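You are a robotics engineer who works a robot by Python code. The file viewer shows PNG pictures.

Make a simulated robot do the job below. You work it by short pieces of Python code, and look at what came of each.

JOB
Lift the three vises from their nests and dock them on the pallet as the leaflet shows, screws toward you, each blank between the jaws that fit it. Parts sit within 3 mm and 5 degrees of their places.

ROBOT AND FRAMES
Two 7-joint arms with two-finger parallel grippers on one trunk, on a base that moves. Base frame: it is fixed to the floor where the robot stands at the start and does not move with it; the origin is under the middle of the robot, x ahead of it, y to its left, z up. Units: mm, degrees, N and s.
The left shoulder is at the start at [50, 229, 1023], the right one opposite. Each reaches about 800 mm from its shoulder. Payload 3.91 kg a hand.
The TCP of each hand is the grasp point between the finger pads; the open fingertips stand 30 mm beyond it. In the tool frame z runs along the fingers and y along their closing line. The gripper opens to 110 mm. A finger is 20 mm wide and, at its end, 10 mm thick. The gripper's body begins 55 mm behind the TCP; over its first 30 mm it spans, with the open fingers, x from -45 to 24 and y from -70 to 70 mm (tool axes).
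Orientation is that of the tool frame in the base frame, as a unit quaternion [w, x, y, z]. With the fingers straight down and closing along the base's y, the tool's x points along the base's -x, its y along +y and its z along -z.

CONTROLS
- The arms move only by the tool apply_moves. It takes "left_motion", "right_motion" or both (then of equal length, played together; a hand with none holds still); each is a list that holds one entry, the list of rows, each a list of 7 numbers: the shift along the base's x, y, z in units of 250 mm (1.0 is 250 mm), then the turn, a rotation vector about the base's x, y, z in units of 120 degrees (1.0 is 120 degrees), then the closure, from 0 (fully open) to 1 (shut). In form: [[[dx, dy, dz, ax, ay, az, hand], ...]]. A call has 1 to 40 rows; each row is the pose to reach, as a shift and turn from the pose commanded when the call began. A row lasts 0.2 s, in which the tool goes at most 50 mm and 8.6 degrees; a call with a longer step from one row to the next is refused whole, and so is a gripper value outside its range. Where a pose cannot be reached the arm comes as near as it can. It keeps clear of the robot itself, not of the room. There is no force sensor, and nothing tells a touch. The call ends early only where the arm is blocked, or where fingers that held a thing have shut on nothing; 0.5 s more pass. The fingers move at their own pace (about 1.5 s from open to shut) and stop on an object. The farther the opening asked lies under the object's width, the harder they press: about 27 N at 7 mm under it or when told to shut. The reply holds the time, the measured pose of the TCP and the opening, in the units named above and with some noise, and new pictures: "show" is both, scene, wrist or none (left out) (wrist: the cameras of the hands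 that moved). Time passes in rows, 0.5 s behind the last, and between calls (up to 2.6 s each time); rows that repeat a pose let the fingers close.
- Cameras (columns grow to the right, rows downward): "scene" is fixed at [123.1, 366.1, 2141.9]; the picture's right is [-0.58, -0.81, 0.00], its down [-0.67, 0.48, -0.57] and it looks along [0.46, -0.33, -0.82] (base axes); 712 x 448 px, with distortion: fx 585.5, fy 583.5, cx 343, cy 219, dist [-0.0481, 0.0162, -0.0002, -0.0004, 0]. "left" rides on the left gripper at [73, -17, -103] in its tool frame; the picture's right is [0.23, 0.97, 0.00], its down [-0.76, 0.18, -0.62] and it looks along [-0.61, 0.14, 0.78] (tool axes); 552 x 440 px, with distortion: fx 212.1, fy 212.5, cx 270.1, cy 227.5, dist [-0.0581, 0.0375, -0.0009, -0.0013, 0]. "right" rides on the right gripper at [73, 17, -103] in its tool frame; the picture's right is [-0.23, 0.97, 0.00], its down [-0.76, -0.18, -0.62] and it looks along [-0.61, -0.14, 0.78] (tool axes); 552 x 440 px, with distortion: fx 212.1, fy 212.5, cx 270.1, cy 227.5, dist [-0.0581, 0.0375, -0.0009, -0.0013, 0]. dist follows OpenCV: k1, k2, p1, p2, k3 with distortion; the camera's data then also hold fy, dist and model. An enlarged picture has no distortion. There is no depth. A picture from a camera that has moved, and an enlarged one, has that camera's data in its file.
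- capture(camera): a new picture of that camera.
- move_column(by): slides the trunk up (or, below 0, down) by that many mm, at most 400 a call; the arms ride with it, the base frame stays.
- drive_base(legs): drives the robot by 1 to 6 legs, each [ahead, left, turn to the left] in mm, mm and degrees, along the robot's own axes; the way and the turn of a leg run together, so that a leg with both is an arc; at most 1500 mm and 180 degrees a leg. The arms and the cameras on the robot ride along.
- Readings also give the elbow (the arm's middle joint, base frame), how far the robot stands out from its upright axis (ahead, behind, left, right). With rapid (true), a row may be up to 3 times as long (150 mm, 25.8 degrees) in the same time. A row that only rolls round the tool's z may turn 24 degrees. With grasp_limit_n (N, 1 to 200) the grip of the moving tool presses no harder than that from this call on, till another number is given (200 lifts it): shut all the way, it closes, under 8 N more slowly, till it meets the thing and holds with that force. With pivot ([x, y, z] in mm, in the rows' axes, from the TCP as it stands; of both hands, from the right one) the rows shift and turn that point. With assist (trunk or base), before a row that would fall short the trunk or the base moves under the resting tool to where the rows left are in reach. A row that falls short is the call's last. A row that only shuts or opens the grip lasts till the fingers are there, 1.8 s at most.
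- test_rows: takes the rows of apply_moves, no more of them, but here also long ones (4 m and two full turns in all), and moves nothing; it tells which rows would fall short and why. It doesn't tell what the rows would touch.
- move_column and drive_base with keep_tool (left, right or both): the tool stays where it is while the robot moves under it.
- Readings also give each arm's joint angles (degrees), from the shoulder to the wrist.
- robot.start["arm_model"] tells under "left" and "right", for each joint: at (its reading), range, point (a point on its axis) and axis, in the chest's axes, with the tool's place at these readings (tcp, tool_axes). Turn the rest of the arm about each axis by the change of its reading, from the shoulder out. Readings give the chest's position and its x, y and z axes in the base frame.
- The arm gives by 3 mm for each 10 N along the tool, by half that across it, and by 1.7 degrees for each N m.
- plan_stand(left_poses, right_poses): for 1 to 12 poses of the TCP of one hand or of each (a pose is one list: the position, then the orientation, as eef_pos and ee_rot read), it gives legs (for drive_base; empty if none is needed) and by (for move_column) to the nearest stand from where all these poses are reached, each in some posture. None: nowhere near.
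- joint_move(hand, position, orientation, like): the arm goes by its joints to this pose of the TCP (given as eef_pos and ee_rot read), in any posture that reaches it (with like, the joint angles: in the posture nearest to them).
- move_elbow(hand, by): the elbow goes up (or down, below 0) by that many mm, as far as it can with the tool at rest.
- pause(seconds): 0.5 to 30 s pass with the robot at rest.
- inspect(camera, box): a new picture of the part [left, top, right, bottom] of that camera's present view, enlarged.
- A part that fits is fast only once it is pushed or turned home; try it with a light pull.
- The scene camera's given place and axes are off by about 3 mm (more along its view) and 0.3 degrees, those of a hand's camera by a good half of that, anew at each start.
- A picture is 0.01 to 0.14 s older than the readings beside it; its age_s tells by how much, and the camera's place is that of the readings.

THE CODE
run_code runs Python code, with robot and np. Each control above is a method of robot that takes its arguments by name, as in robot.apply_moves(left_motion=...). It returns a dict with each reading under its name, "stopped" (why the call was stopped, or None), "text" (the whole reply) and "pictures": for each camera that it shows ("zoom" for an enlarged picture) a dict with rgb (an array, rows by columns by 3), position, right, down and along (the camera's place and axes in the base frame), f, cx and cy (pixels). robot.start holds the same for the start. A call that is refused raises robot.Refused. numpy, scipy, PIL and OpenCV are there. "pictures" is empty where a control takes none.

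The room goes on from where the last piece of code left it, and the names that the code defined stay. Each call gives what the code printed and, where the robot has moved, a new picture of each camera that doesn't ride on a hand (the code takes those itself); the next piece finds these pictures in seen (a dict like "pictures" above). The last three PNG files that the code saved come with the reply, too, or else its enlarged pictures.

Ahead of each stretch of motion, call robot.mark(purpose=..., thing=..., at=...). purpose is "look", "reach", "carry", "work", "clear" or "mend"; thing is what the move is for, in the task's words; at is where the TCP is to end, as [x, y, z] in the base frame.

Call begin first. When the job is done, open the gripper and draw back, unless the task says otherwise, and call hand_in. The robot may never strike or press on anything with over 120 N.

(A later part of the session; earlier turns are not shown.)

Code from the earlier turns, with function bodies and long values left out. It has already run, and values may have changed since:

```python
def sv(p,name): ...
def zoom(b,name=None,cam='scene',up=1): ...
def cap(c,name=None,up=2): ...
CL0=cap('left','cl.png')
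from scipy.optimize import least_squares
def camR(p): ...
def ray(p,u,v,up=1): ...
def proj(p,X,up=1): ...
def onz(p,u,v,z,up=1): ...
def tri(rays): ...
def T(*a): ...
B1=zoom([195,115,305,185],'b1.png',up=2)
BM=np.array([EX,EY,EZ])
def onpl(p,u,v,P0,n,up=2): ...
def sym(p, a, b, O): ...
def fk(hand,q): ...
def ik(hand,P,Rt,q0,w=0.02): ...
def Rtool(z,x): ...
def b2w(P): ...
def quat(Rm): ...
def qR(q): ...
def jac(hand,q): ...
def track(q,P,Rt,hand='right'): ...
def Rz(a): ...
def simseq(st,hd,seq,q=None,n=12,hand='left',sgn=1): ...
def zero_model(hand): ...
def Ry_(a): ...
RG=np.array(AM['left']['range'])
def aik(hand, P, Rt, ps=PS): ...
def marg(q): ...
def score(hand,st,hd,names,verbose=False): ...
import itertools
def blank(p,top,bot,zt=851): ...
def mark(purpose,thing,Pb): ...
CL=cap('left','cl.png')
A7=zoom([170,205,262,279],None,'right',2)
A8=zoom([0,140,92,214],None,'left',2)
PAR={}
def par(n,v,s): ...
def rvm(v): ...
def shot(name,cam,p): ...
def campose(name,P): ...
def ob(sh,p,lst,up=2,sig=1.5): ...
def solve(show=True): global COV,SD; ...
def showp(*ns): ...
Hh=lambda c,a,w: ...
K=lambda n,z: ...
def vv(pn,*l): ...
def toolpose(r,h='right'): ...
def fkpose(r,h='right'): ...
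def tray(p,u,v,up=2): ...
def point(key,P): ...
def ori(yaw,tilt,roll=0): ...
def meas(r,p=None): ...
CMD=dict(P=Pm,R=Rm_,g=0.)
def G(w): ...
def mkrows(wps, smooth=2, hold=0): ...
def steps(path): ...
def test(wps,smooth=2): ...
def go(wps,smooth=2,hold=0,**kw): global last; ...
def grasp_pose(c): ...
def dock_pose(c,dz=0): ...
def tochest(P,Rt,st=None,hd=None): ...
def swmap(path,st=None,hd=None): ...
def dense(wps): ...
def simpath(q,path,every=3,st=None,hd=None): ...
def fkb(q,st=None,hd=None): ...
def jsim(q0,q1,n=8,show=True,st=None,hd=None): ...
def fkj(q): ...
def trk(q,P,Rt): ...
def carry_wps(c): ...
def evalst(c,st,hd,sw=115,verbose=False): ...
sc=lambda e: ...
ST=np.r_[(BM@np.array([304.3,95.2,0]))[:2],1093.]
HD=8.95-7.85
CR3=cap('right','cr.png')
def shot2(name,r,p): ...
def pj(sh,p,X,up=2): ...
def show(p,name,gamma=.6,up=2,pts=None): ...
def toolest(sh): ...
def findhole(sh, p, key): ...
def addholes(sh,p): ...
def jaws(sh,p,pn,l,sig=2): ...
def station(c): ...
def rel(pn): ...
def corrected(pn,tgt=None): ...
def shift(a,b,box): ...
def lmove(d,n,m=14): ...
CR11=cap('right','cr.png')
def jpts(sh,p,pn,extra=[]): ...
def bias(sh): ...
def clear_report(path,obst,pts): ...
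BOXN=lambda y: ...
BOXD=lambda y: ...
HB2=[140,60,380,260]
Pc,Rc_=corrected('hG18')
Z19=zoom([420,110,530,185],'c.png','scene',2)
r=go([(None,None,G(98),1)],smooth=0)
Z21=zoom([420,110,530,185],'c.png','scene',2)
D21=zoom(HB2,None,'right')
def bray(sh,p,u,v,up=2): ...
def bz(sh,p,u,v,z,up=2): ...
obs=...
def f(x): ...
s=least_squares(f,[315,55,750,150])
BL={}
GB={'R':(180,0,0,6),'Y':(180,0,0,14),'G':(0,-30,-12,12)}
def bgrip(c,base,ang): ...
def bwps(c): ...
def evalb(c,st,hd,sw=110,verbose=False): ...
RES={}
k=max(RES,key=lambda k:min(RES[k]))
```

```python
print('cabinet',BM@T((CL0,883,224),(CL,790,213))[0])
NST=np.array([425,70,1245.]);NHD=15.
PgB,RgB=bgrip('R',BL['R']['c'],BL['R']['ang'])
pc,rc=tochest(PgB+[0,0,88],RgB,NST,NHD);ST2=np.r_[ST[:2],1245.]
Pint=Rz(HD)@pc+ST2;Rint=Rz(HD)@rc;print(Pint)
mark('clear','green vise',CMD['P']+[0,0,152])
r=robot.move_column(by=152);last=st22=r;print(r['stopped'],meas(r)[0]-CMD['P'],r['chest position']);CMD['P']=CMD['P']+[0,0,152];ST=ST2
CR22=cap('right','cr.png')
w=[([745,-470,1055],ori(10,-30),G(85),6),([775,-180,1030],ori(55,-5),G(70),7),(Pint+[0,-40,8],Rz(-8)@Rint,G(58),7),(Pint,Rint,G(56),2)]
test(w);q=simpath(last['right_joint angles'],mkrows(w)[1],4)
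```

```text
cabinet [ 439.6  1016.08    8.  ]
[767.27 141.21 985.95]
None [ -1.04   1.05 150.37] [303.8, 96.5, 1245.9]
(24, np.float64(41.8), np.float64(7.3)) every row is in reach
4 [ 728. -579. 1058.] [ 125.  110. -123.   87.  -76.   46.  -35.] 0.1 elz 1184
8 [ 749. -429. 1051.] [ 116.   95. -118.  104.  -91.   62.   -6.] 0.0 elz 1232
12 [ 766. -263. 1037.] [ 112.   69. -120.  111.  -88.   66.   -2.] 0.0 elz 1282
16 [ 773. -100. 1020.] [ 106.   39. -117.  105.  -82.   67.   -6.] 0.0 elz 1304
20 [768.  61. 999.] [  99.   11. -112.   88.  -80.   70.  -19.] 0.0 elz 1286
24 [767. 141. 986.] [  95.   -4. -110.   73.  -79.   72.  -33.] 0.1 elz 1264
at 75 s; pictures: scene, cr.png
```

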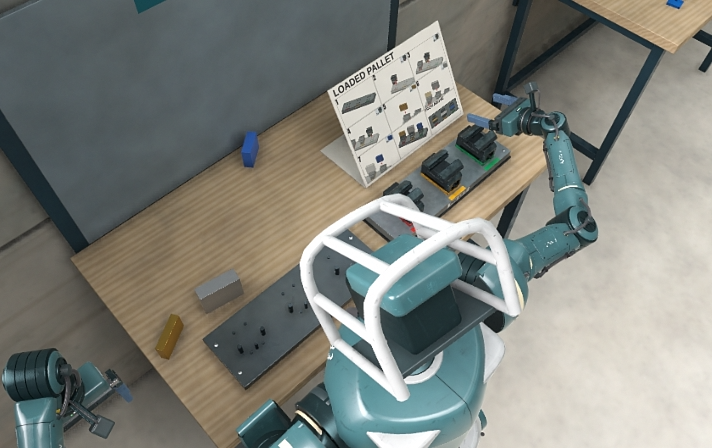

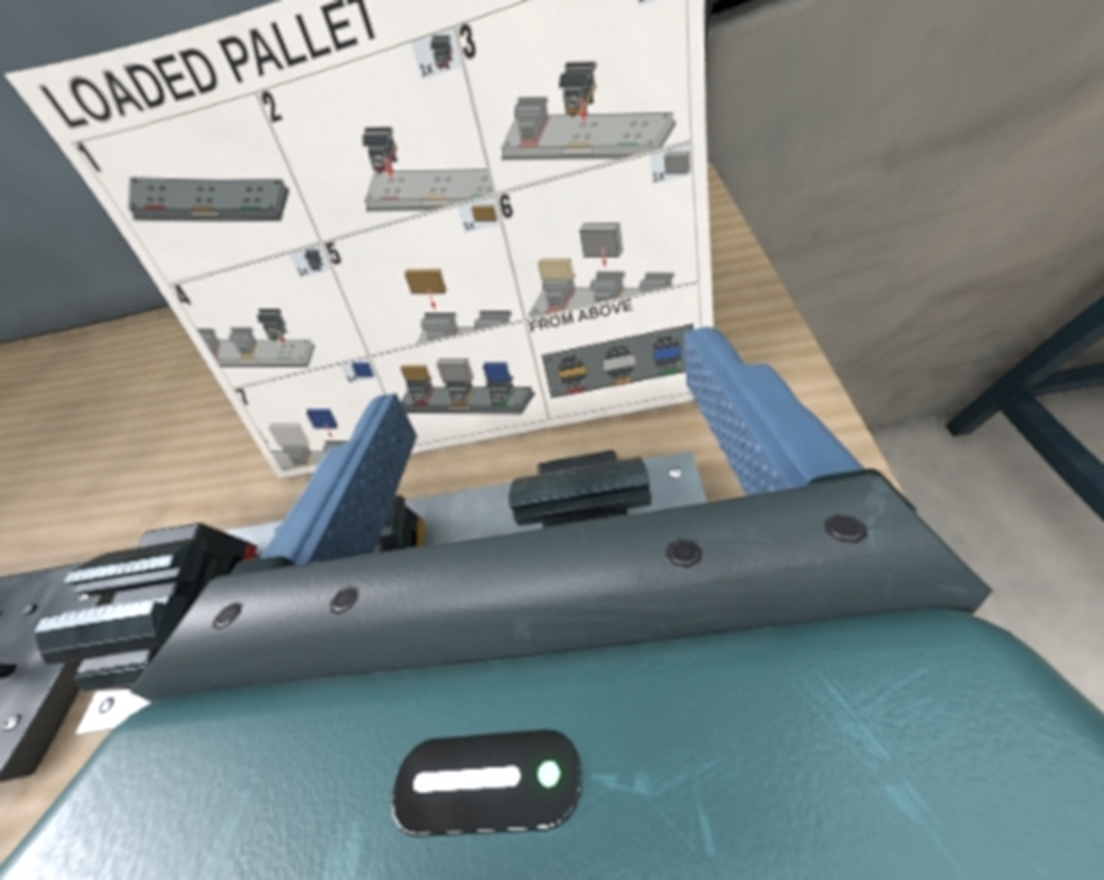

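```python
mark('reach','brass blank',PgB)
r=go(w)
Zall=zoom([365,112,520,240],None,'scene')
r=robot.drive_base(legs=[[112,2,13.9]]);last=st23=r;print(r['text'])
CR23=cap('right','cr.png');shot2('R23',st23,CR23)
Pm,Rm_=meas(st23,CR23);CMD.update(P=Pm,R=Rm_);print(Pm,PgB)
uv=proj(CR23,[b2w(np.r_[PAR['pl_br'+n],z]) for n in 'abcd' for z in(850,904)]);bx=[int(uv[:,0].min()-12),int(uv[:,1].min()-12),int(uv[:,0].max()+12),int(uv[:,1].max()+12)];print(bx)
C6=zoom(bx,None,'right');show(C6,'a.png',.7)
print({n+z:pj('R23',C6,point(K('br'+n,z),PAR))[0].round(0).tolist() for n in 'abcd' for z in('br','tab')})
```

```text
rows (24, np.float64(41.8), np.float64(7.3))
stopped None t 80.2 P [769.84 141.48 985.8 ] err [ 2.56  0.27 -0.15] [-0.03  0.32  0.11] w 56.2 q [94.9, -3.7, -110.0, 72.4, -78.4, 72.4, -34.0] elbow [ 677.29 -127.8  1264.5 ] chest [305.3, 95.9, 1244.9]
clock: 84.6
left_eef_pos: [561.8, 590.1, 1227.5]
left_ee_rot: [0.0, -0.156, 0.988, 0.0]
left_width: 109.9
left_joint angles: [137.3, 83.0, -106.3, 114.5, -71.1, 115.3, -145.0]
left_elbow: [298.7, 651.2, 1281.8]
right_eef_pos: [785.2, 329.0, 987.3]
right_ee_rot: [-0.002, 0.46, 0.888, 0.0]
right_width: 56.2
right_joint angles: [94.9, -3.6, -110.0, 72.6, -78.5, 72.3, -33.9]
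right_elbow: [770.5, 42.3, 1264.0]
trunk travel left (down, up): [-465.0, 38.0]
robot x, y, heading: [372.1, 116.1, 17.7]
stands out: [518.0, 295.0, 596.0, 295.0]
chest position: [374.1, 113.2, 1245.1]
chest axes: [[0.9521, 0.3059, 0.0], [-0.3059, 0.9521, 0.0], [0.0, 0.0, 1.0]]
stopped in leg 1: the robot was blocked (the scanner: something stands in the base's way); the commanded pose is now the measured one
[823.21 218.32 987.67] [843.31 264.65 897.95]
[267, 28, 341, 181]
{'abr': [428.0, 128.0], 'atab': [412.0, 143.0], 'bbr': [578.0, 820.0], 'btab': [539.0, 708.0], 'cbr': [699.0, 785.0], 'ctab': [637.0, 678.0], 'dbr': [589.0, 60.0], 'dtab': [535.0, 91.0]}
at 85 s; pictures: scene, cr.png, a.png
```

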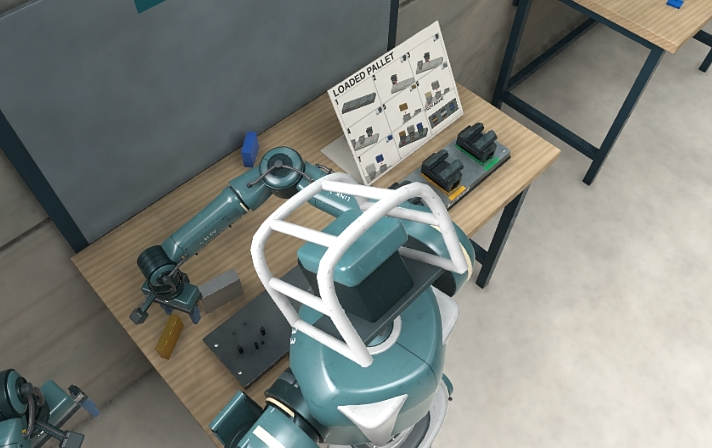

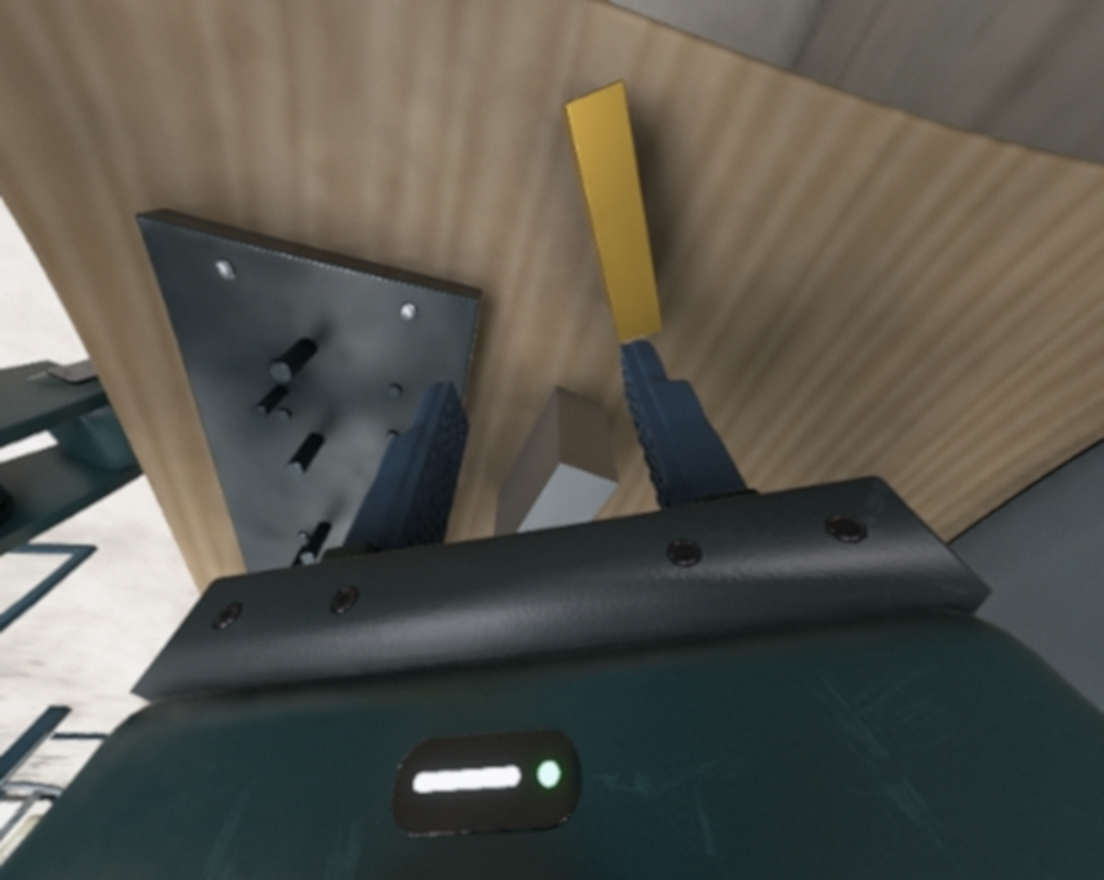

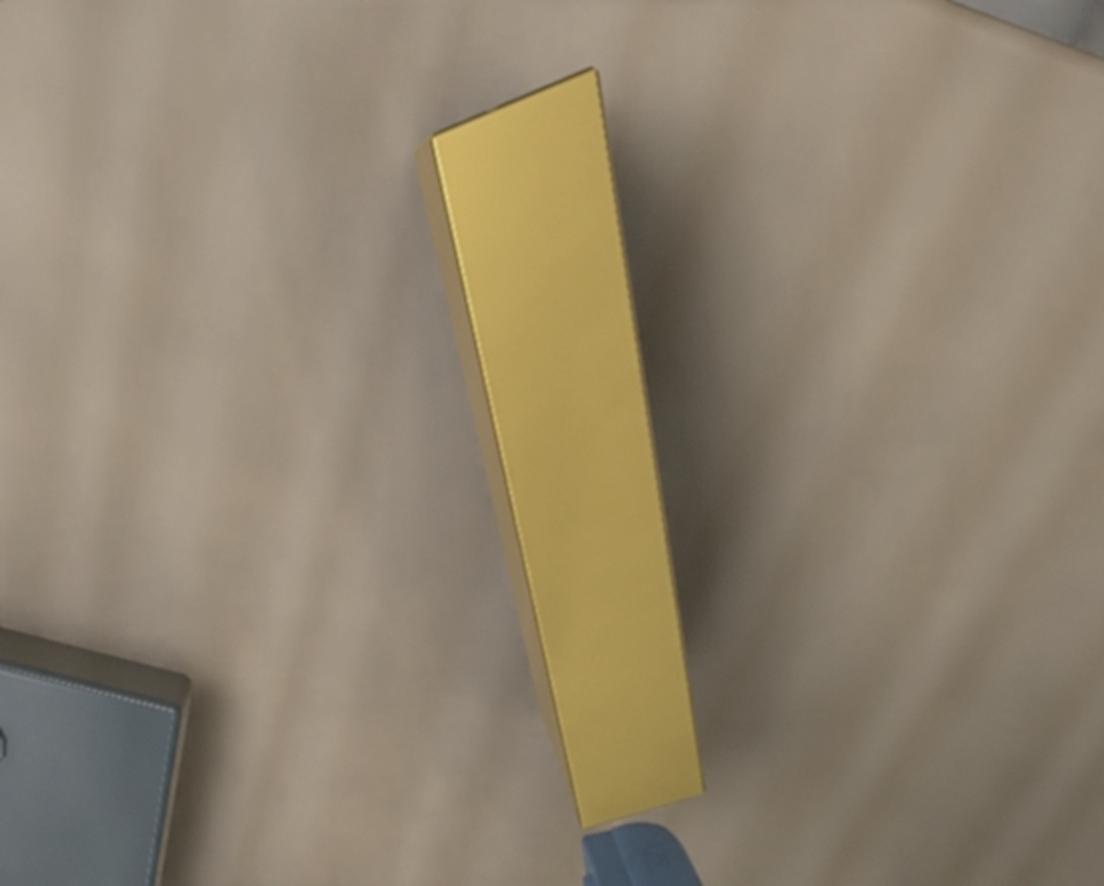

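```python
ST=np.r_[(BM@np.array([373.1,114.6,0]))[:2],1245.];HD=17.8-7.85;print(ST,[evalb(c,ST,HD,105) for c in 'RYG'])
ob('R23',C6,[(K('bra','br'),431,135),(K('brb','br'),583,828),(K('brc','br'),706,793),(K('brd','br'),597,66),(K('bra','tab'),416,150)],sig=2)
solve()
def updBL(c,k):
    C=np.array([PAR['pl_'+k+n] for n in 'abcd']);e=(C[1]-C[0]+C[2]-C[3])/2;t=(C[3]-C[0]+C[2]-C[1])/2
    BL[c]=dict(c=np.r_[C.mean(0),PAR['z_tab']],ang=np.degrees(np.arctan2(e[1],e[0])),L=np.linalg.norm(e),T=np.linalg.norm(t),H=float(PAR['z_'+k][0]-PAR['z_tab'][0]));print(c,BL[c])
updBL('R','br');bias('R23');P,Rt=toolest('R23');CMD.update(P=P,R=Rt)
PgB,RgB=bgrip('R',BL['R']['c'],BL['R']['ang'])
w=[(PgB+[0,0,48],RgB,G(50),3),(PgB+[0,0,10],RgB,G(46),2),(PgB,RgB,G(42),2),(PgB,RgB,G(42),1),(PgB,RgB,1,1)]
test(w+bwps('R')[1:],1)
```

```text
[ 385.26   62.57 1245.  ] [6, 15, None]
rms 0.59
  out S ('v', 'hR7', 'j0', 1, -1) [ 3.14 -1.05]
  out S ('v', 'hR7', 'j1', 1, -1) [ 3.21 -1.45]
  out S ('v', 'hR10', 'j0', 1, -1) [ 3.52 -0.95]
R {'c': array([843.58, 264.57, 850.41]), 'ang': np.float64(-57.62649627295313), 'L': np.float64(89.37402943303466), 'T': np.float64(19.36282347663501), 'H': 53.86857322446781}
bias [-0.45  0.27 -0.6 ] [ 0.03  0.04 -0.01]
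(36, np.float64(40.5), np.float64(3.2)) every row is in reach
at 85 s; pictures: scene
```

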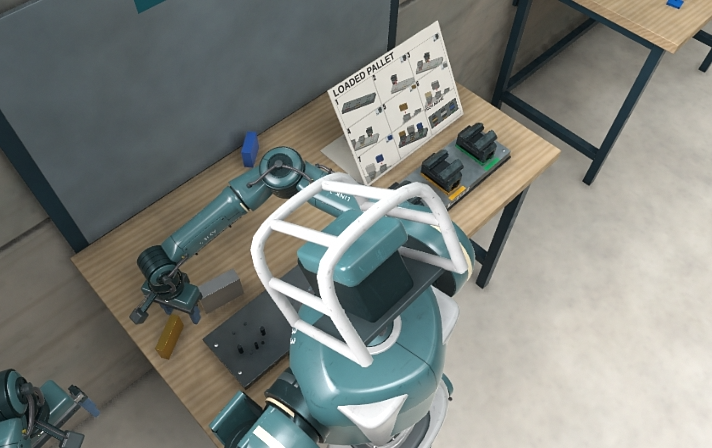

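```python
mark('reach','brass blank',PgB)
r=go(w,smooth=1);st24=r
CR24=cap('right','cr.png');shot2('R24',st24,CR24)
uv=proj(CR24,[b2w(np.r_[PAR['pl_br'+n],z]) for n in 'abcd' for z in(850,904)]);print(uv.round(0).tolist())
HB3=[150,70,390,275]
D24=zoom(HB3,None,'right');show(D24,'a.png',.7)
Z24=zoom([115,290,225,365],'b.png','scene',2)
```

```text
rows (10, np.float64(21.6), np.float64(1.7))
stopped None t 87.4 P [842.55 265.41 897.9 ] err [-1.03  0.85 -0.38] [ 0.    0.   -0.02] w 20.2 q [80.9, -17.5, -113.4, 44.4, -81.2, 69.5, -50.3] elbow [ 735.8     4.45 1190.7 ] chest [374.2, 113.3, 1245.1]
[[241.0, 126.0], [229.0, 155.0], [271.0, 228.0], [272.0, 275.0], [292.0, 225.0], [298.0, 271.0], [270.0, 119.0], [269.0, 145.0]]
at 87 s; pictures: scene, cr.png, a.png, b.png
```

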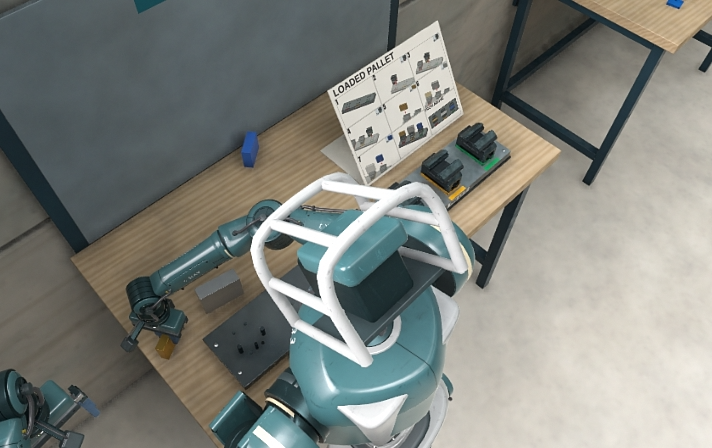

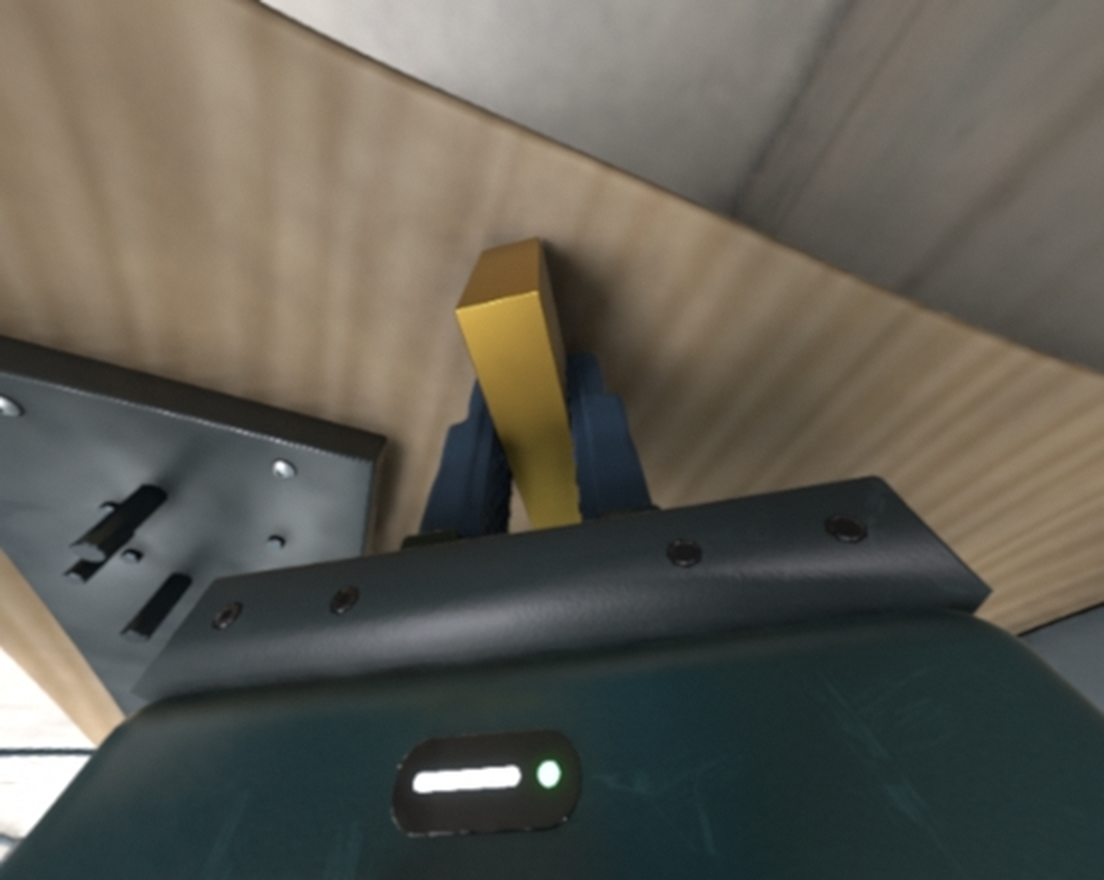

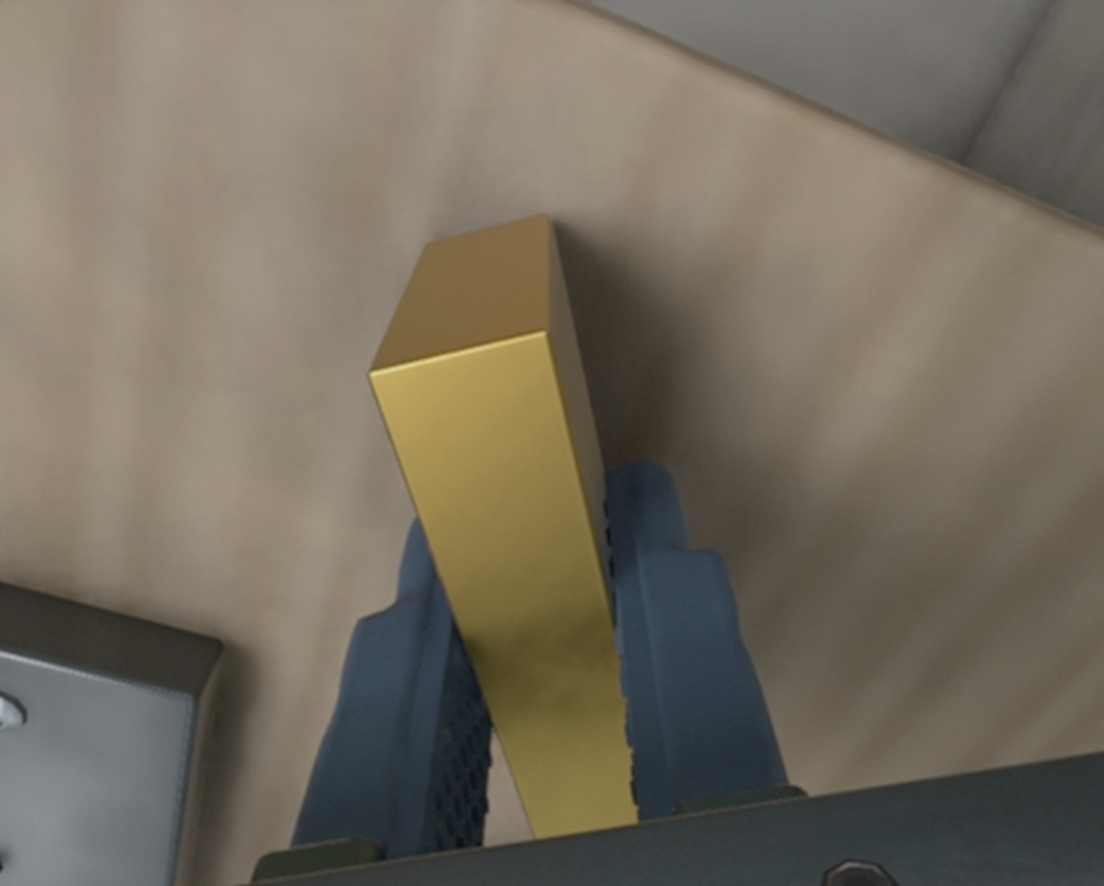

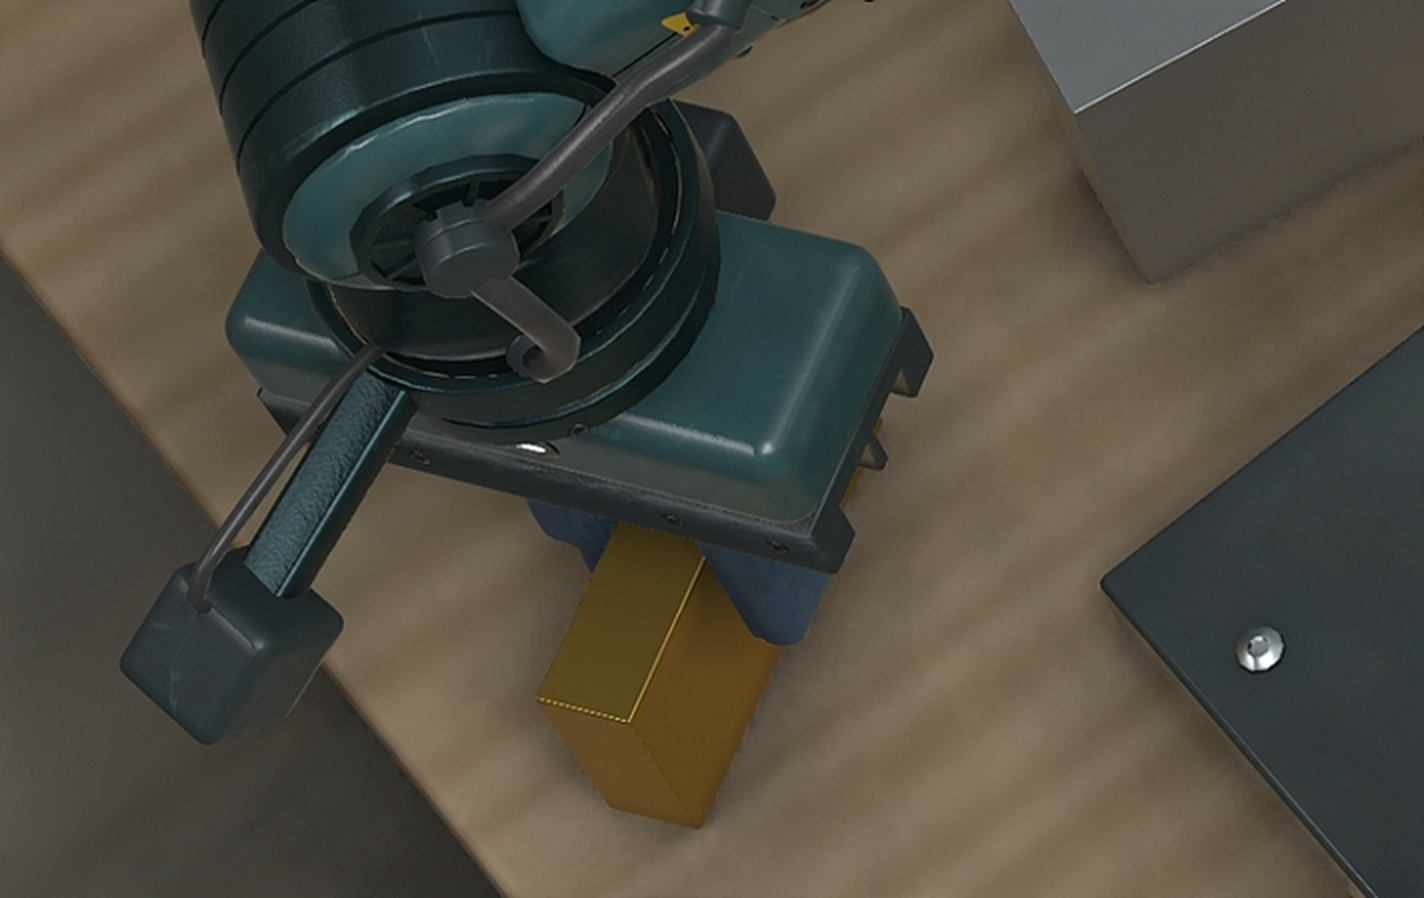

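```python
def vcenter(pn,h=68): p=PAR[pn];return p[:3]+rvm(p[3:])@np.array([PAR['joff'][0],0,h])
def bpts(c):
    b=BL[c];P,R_=bgrip(c,[0,0,0],0);return (np.array([[x*b['L']/2,y*b['T']/2,z*b['H']] for x in(-1,1) for y in(-1,1) for z in(0,1)])-P)@R_
PdB,RdB=bgrip('R',vcenter('hR10'),-90+PAR['hR10'][5]);print(PdB)
w=[(PgB+[0,0,20],RgB,1,1.5),(PgB+[0,-15,112],RgB,1,2.5),([825,-120,1030],RdB,1,10),([745,-360,1034],RdB,1,6.5),(PdB+[0,0,28],RdB,1,2),(PdB+[0,0,14],RdB,1,2)]
GREY=([829,58,850],[880,165,927])
clear_report(mkrows(w)[1],[GREY,BOXD(-387.5)],bpts('R'))
t=robot.test_rows(right_motion=[mkrows(w)[0]])['text'];print(t)
if t.startswith('every'):
    mark('carry','brass blank',PdB)
    r=go(w);st25=r
    CR25=cap('right','cr.png');shot2('R25',st25,CR25)
    D25=zoom(HB3,None,'right');show(D25,'a.png',.55);print(jpts('R25',D25,'hR10').round(0).tolist())
    E25=zoom([205,95,305,175],None,'right');show(E25,'b.png',.55)
```

```text
[ 724.12 -387.48  997.19]
clear [57, 56, 53, 48, 42, 38, 39, 41, 43, 45, 47, 54, 78, 110, 144, 152, 114, 78, 45, 27, 27, 26, 21, 16, 9, 6, 5]
every row is in reach
rows (27, np.float64(38.9), np.float64(3.2))
stopped None t 93.8 P [ 722.43 -388.31 1010.4 ] err [-1.68 -0.83 -0.79] [0.02 0.32 0.01] w 20.2 q [118.1, 114.5, -117.4, 119.4, -100.6, 94.5, -72.9] elbow [ 429.99 -459.33 1184.6 ] chest [374.9, 113.2, 1244.4]
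[[614.0, 218.0], [681.0, 613.0], [572.0, 228.0], [649.0, 619.0], [570.0, 220.0], [645.0, 600.0], [541.0, 227.0], [623.0, 603.0], [439.0, 261.0], [547.0, 638.0], [400.0, 271.0], [517.0, 643.0], [346.0, 276.0], [471.0, 633.0], [325.0, 267.0], [449.0, 609.0]]
at 94 s; pictures: scene, cr.png, a.png, b.png
```

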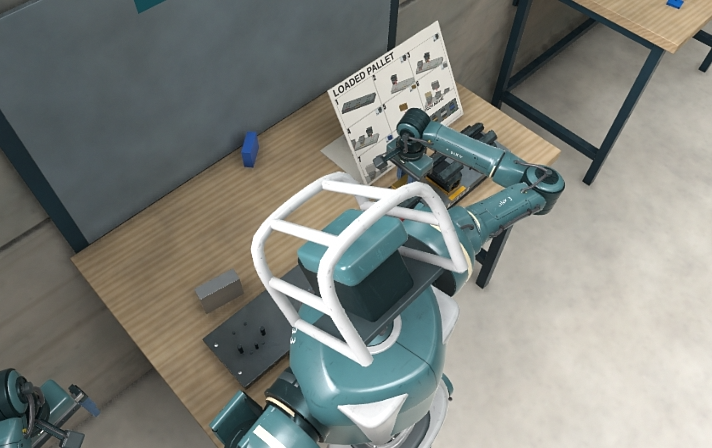

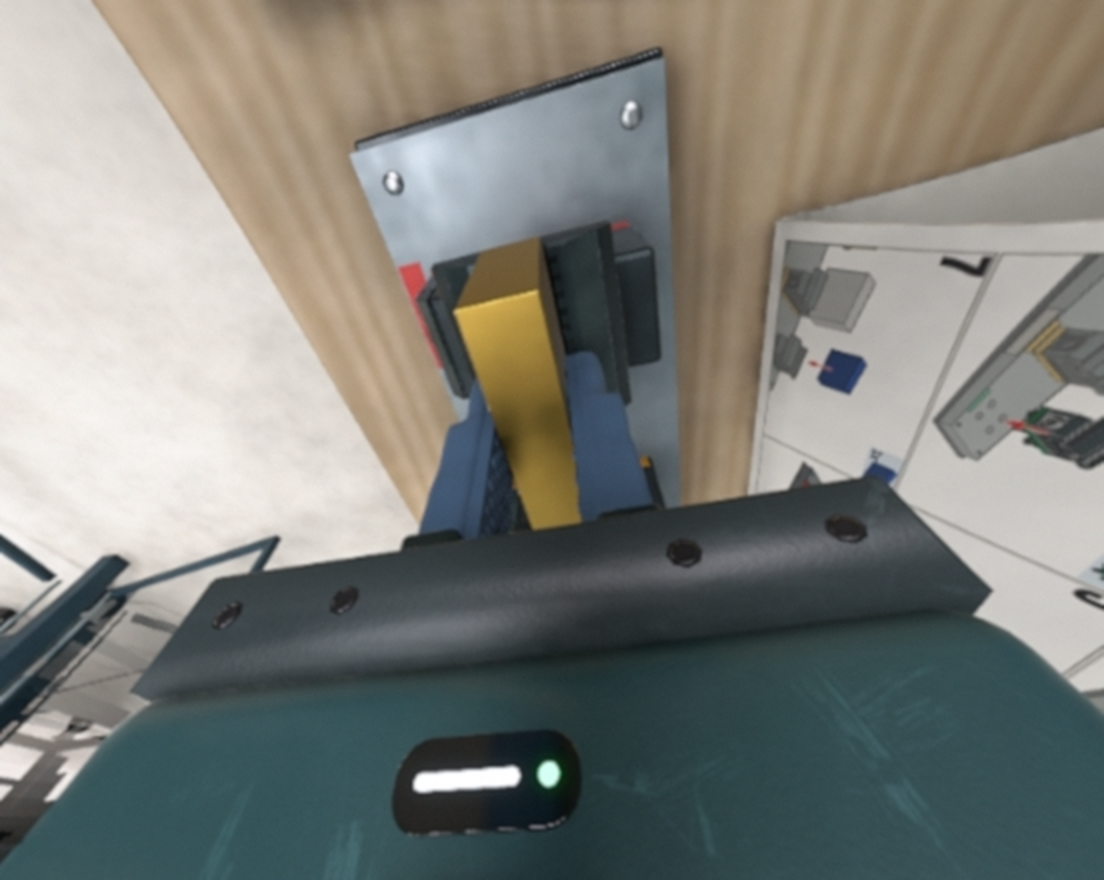

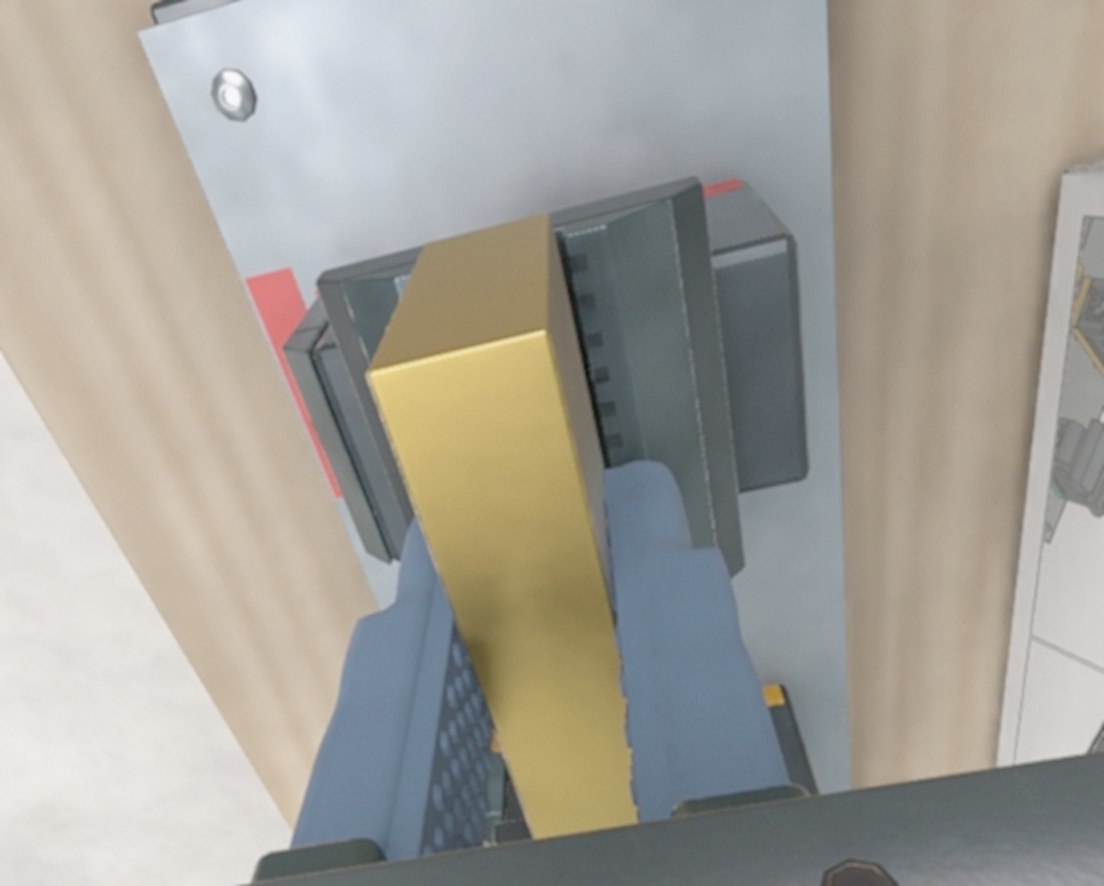

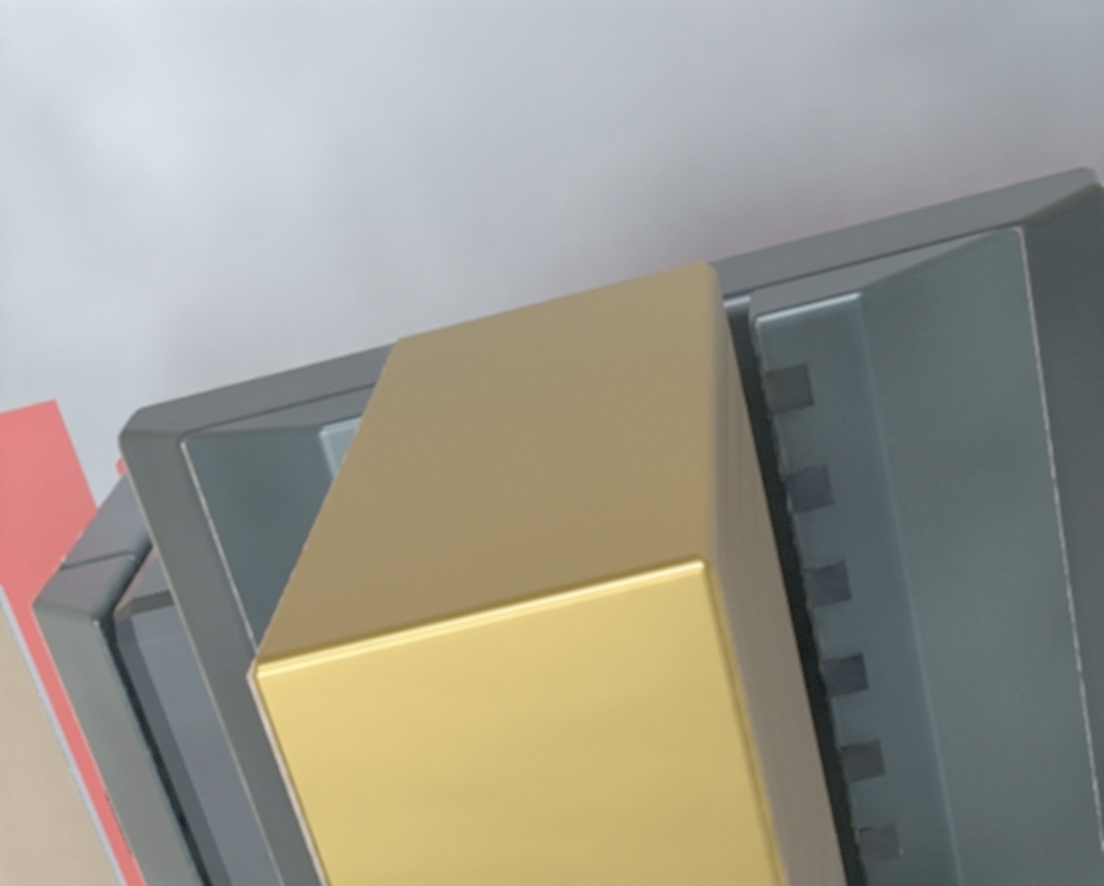

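```python
_point1=point
def point(key,P):
    if key[0]=='b':
        pn,sx,sy,tp=key[1:5];d=P['dim'+pn[1]];y=sy*d[1]/2 if not isinstance(sy,str) else P[sy][0]
        return P[pn][:3]+rvm(P[pn][3:])@np.array([sx*d[0]/2,y,tp*d[2]])
    return _point1(key,P)
def bob(sh,p,pn,l,sig=2):
    for i,(sx,sy,tp,u,v) in enumerate(l):
        if sy not in(1,-1): nm='e_%s_%s_%d_%d'%(sh,pn,u,v);par(nm,[sy],30);sy=nm
        ob(sh,p,[(('b',pn,sx,sy,tp),u,v)],sig=sig)
par('dimR',[BL['R']['T'],BL['R']['L'],BL['R']['H']],[.3,.3,.3]);par('bR25',[723,-388,963,0,0,0],[10,10,10,.5,.5,.5])
bob('R25',E25,'bR25',[(-1,1,0,399,340),(1,1,0,714,260),(-1,1,1,252,668),(1,1,1,710,560)],sig=4)
bob('R25',D25,'bR25',[(-1,-30.,1,535,838),(1,-5.,1,615,625)])
ob('R25',E25,vv('hR10',(('j0',1,1),754,319),(('j1',1,1),861,293),(('j2',1,1),1022,227),(('j1',1,-1),320,428),(('j2',1,-1),182,437),(('jt',1,-1),137,409),(('jt',1,1),1090,165)),sig=4)
ob('R25',D25,[(('pf','Y','cn',1),138,32),(('pf','R','mi',1),291,267),(('pf','R','mo',1),246,280)])
solve();showp('dimR','bR25','hR10','s_R25');bias('R25')
def brel(bn,vn):
    d=PAR[bn]-np.r_[vcenter(vn),0,0,PAR[vn][5]];print('rel',bn,d);return d
brel('bR25','hR10');P,Rt=toolest('R25');print('in hand',Rt.T@(PAR['bR25'][:3]-P))
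```

```text
rms 0.59
  out S ('v', 'hR7', 'j0', 1, -1) [ 3.19 -1.07]
  out S ('v', 'hR7', 'j1', 1, -1) [ 3.25 -1.48]
  out S ('v', 'hR10', 'j0', 1, -1) [ 3.67 -0.9 ]
dimR [19.29 89.37 53.9 ] +- [0.27 0.3  0.3 ]
bR25 [ 723.65 -388.86  964.08    0.17   -0.01    0.06] +- [0.41 0.46 1.75 0.25 0.22 0.22]
hR10 [ 723.48 -387.62  881.51   -0.02   -0.05    0.18] +- [0.32 0.28 0.38 0.08 0.08 0.1 ]
s_R25 [ 0.62  0.51  0.24  0.03 -0.02 -0.01] +- [0.35 0.35 0.42 0.07 0.07 0.07]
bias [-0.57 -0.45 -0.1 ] [ 0.03  0.28 -0.03]
rel bR25 [-0.19 -1.26 14.57  0.17 -0.01 -0.11]
in hand [-0.95  0.32 47.01]
at 94 s; pictures: none, as the robot has not moved
```

```python
Pc=CMD['P']+[.2,1.3,-13.8];Rc_=rvm([0,-.1,.05])@CMD['R']
mark('carry','brass blank',Pc)
r=go([(Pc+[0,0,10],Rc_,1,2),(Pc+[0,0,-1.2],Rc_,1,4)],smooth=1);st26=r
CR26=cap('right');shot2('R26',st26,CR26)
D26=zoom(HB3,None,'right');show(D26,'a.png',.55)
E26=zoom([205,95,305,175],None,'right');show(E26,'b.png',.55)
```

```text
rows (7, np.float64(2.8), np.float64(0.1))
stopped None t 95.5 P [ 723.35 -387.53  998.2 ] err [-0.97 -1.35  2.01] [ 0.1   0.34 -0.04] w 20.2 q [117.0, 114.2, -119.4, 119.0, -101.5, 91.5, -72.7] elbow [ 430.8  -458.64 1183.9 ] chest [374.4, 113.5, 1244.5]
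at 95 s; pictures: scene, a.png, b.png
```

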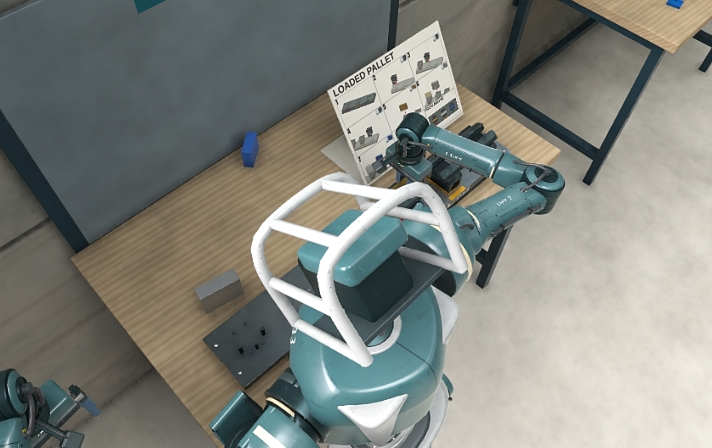

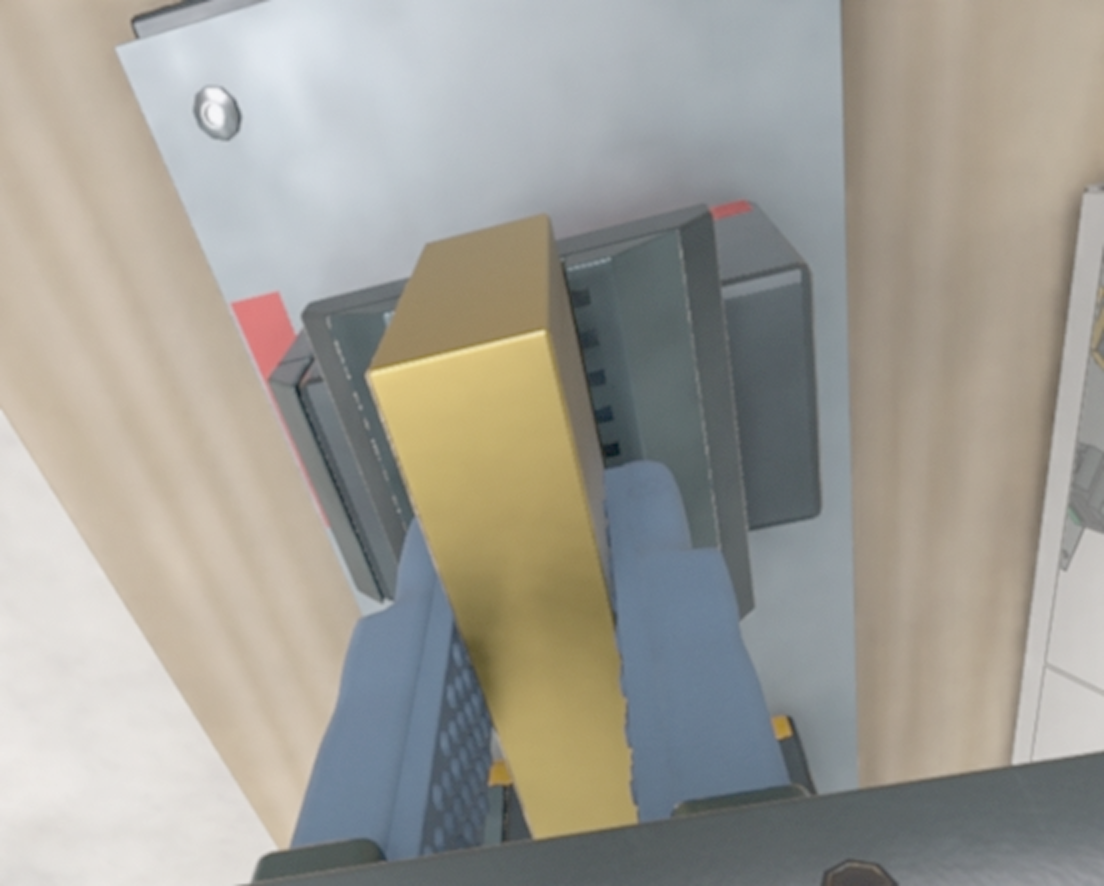

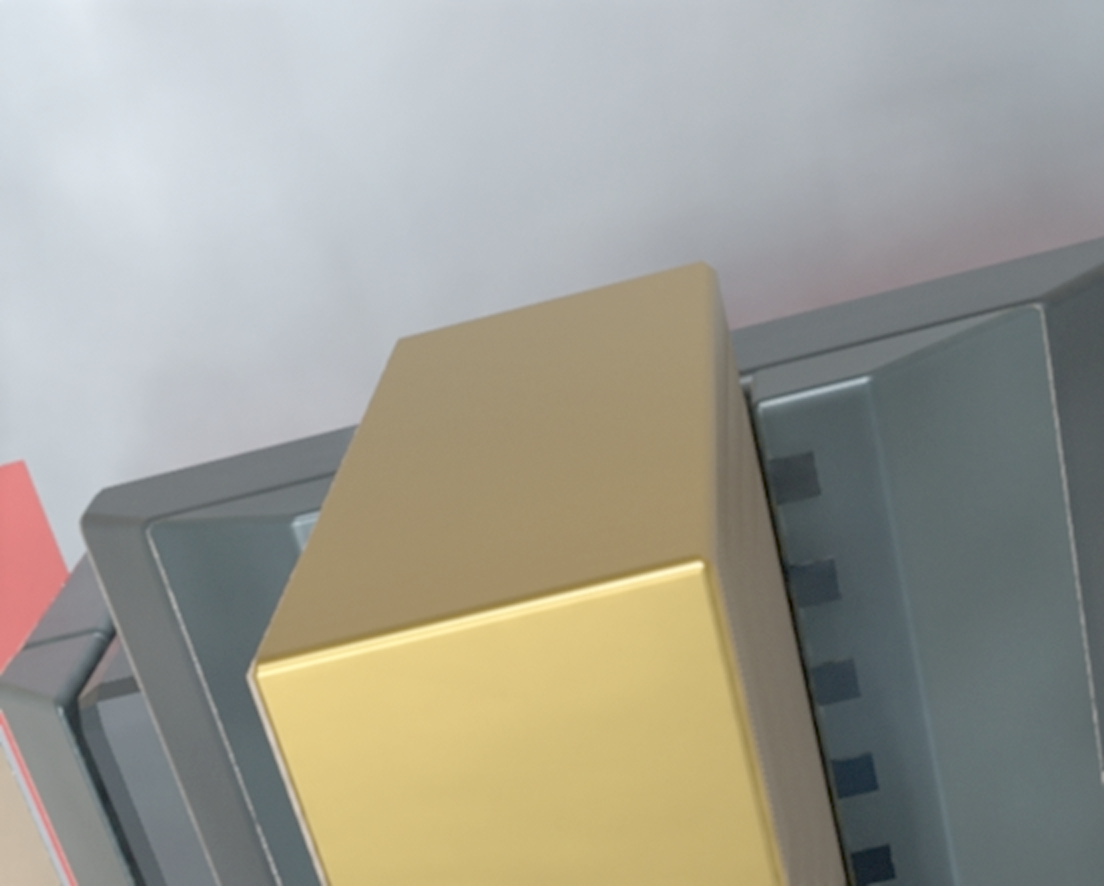

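```python
ob('R26',E26,vv('hR10',(('j0',1,1),756,404),(('j1',1,1),871,377),(('j2',1,1),1042,304),(('j1',1,-1),293,517),(('j2',1,-1),147,522),(('jt',1,-1),102,489)),sig=4)
ob('R26',D26,[(('pf','Y','cn',1),115,48),(('pf','R','mi',1),278,291),(('pf','R','mo',1),231,304)]+vv('hR10',(('jt',1,1),707,204)))
solve();bias('R26')
P5,R5=toolest('R25');P6,R6=toolest('R26');print(P6-P5, 'blank rel', P6+R6@np.array([-1.1,.3,47.6])-vcenter('hR10'));showp('v_js','v_jl','v_j2')
```

```text
rms 0.59
  out S ('v', 'hR7', 'j0', 1, -1) [ 3.19 -1.08]
  out S ('v', 'hR7', 'j1', 1, -1) [ 3.26 -1.49]
  out S ('v', 'hR10', 'j0', 1, -1) [ 3.59 -0.93]
bias [-0.22 -0.2   1.78] [ 0.1   0.33 -0.05]
[  0.42   1.61 -13.15] blank rel [0.27 0.24 0.95]
v_js [-0.21 38.08 68.22] +- [0.12 0.06 0.15]
v_jl [-5.07 38.03 67.73] +- [0.11 0.06 0.15]
v_j2 [17.3  38.1  68.15] +- [0.08 0.06 0.13]
at 95 s; pictures: none, as the robot has not moved
```

```python
mark('clear','brass blank',Pc+[0,0,60])
r=go([(None,None,G(48),1)],smooth=0);st27=r
CR27=cap('right');shot2('R27',st27,CR27);D27=zoom(HB3,None,'right');show(D27,'a.png',.55)
PgG_,RgG_=bgrip('Y',BL['Y']['c'],BL['Y']['ang'])
w=[(Pc+[0,0,62],Rc_,G(52),2.5),([820,-130,1035],ori(86,0),G(62),7),(PgG_+[0,-20,75],RgG_,G(62),6),(PgG_+[0,0,62],RgG_,G(62),1.5)]
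t=robot.test_rows(right_motion=[mkrows(w)[0]])['text'];print(t)
if t.startswith('every'):
    mark('reach','grey blank',PgG_)
    r=go(w);st28=r
    CR28=cap('right');shot2('R28',st28,CR28)
    C7=zoom([170,70,370,270],None,'right');show(C7,'b.png',.7)
    print({n+z:pj('R28',C7,point(K('gr'+n,z),PAR))[0].round(0).tolist() for n in 'abcd' for z in('gr','tab')})
```

```text
rows (1, np.float64(0.0), np.float64(0.0))
stopped None t 96.2 P [ 724.32 -385.64  996.7 ] err [-0.    0.54  0.51] [ 0.1   0.34 -0.04] w 47.9 q [116.9, 114.3, -119.5, 119.1, -101.6, 91.3, -72.7] elbow [ 432.47 -453.82 1186.2 ] chest [373.2, 113.9, 1244.3]
every row is in reach
rows (19, np.float64(39.2), np.float64(1.0))
stopped None t 101.1 P [851.65 111.83 973.8 ] err [-2.23  0.61 -1.07] [-0.23  0.12 -0.08] w 63.1 q [96.5, 14.2, -113.7, 87.0, -81.9, 68.6, -0.1] elbow [ 787.   -157.97 1271.2 ] chest [373.2, 113.9, 1244.7]
{'agr': [370.0, 205.0], 'atab': [426.0, 128.0], 'bgr': [537.0, 731.0], 'btab': [540.0, 549.0], 'cgr': [692.0, 704.0], 'ctab': [658.0, 525.0], 'dgr': [595.0, 146.0], 'dtab': [581.0, 86.0]}
at 101 s; pictures: scene, a.png, b.png
```

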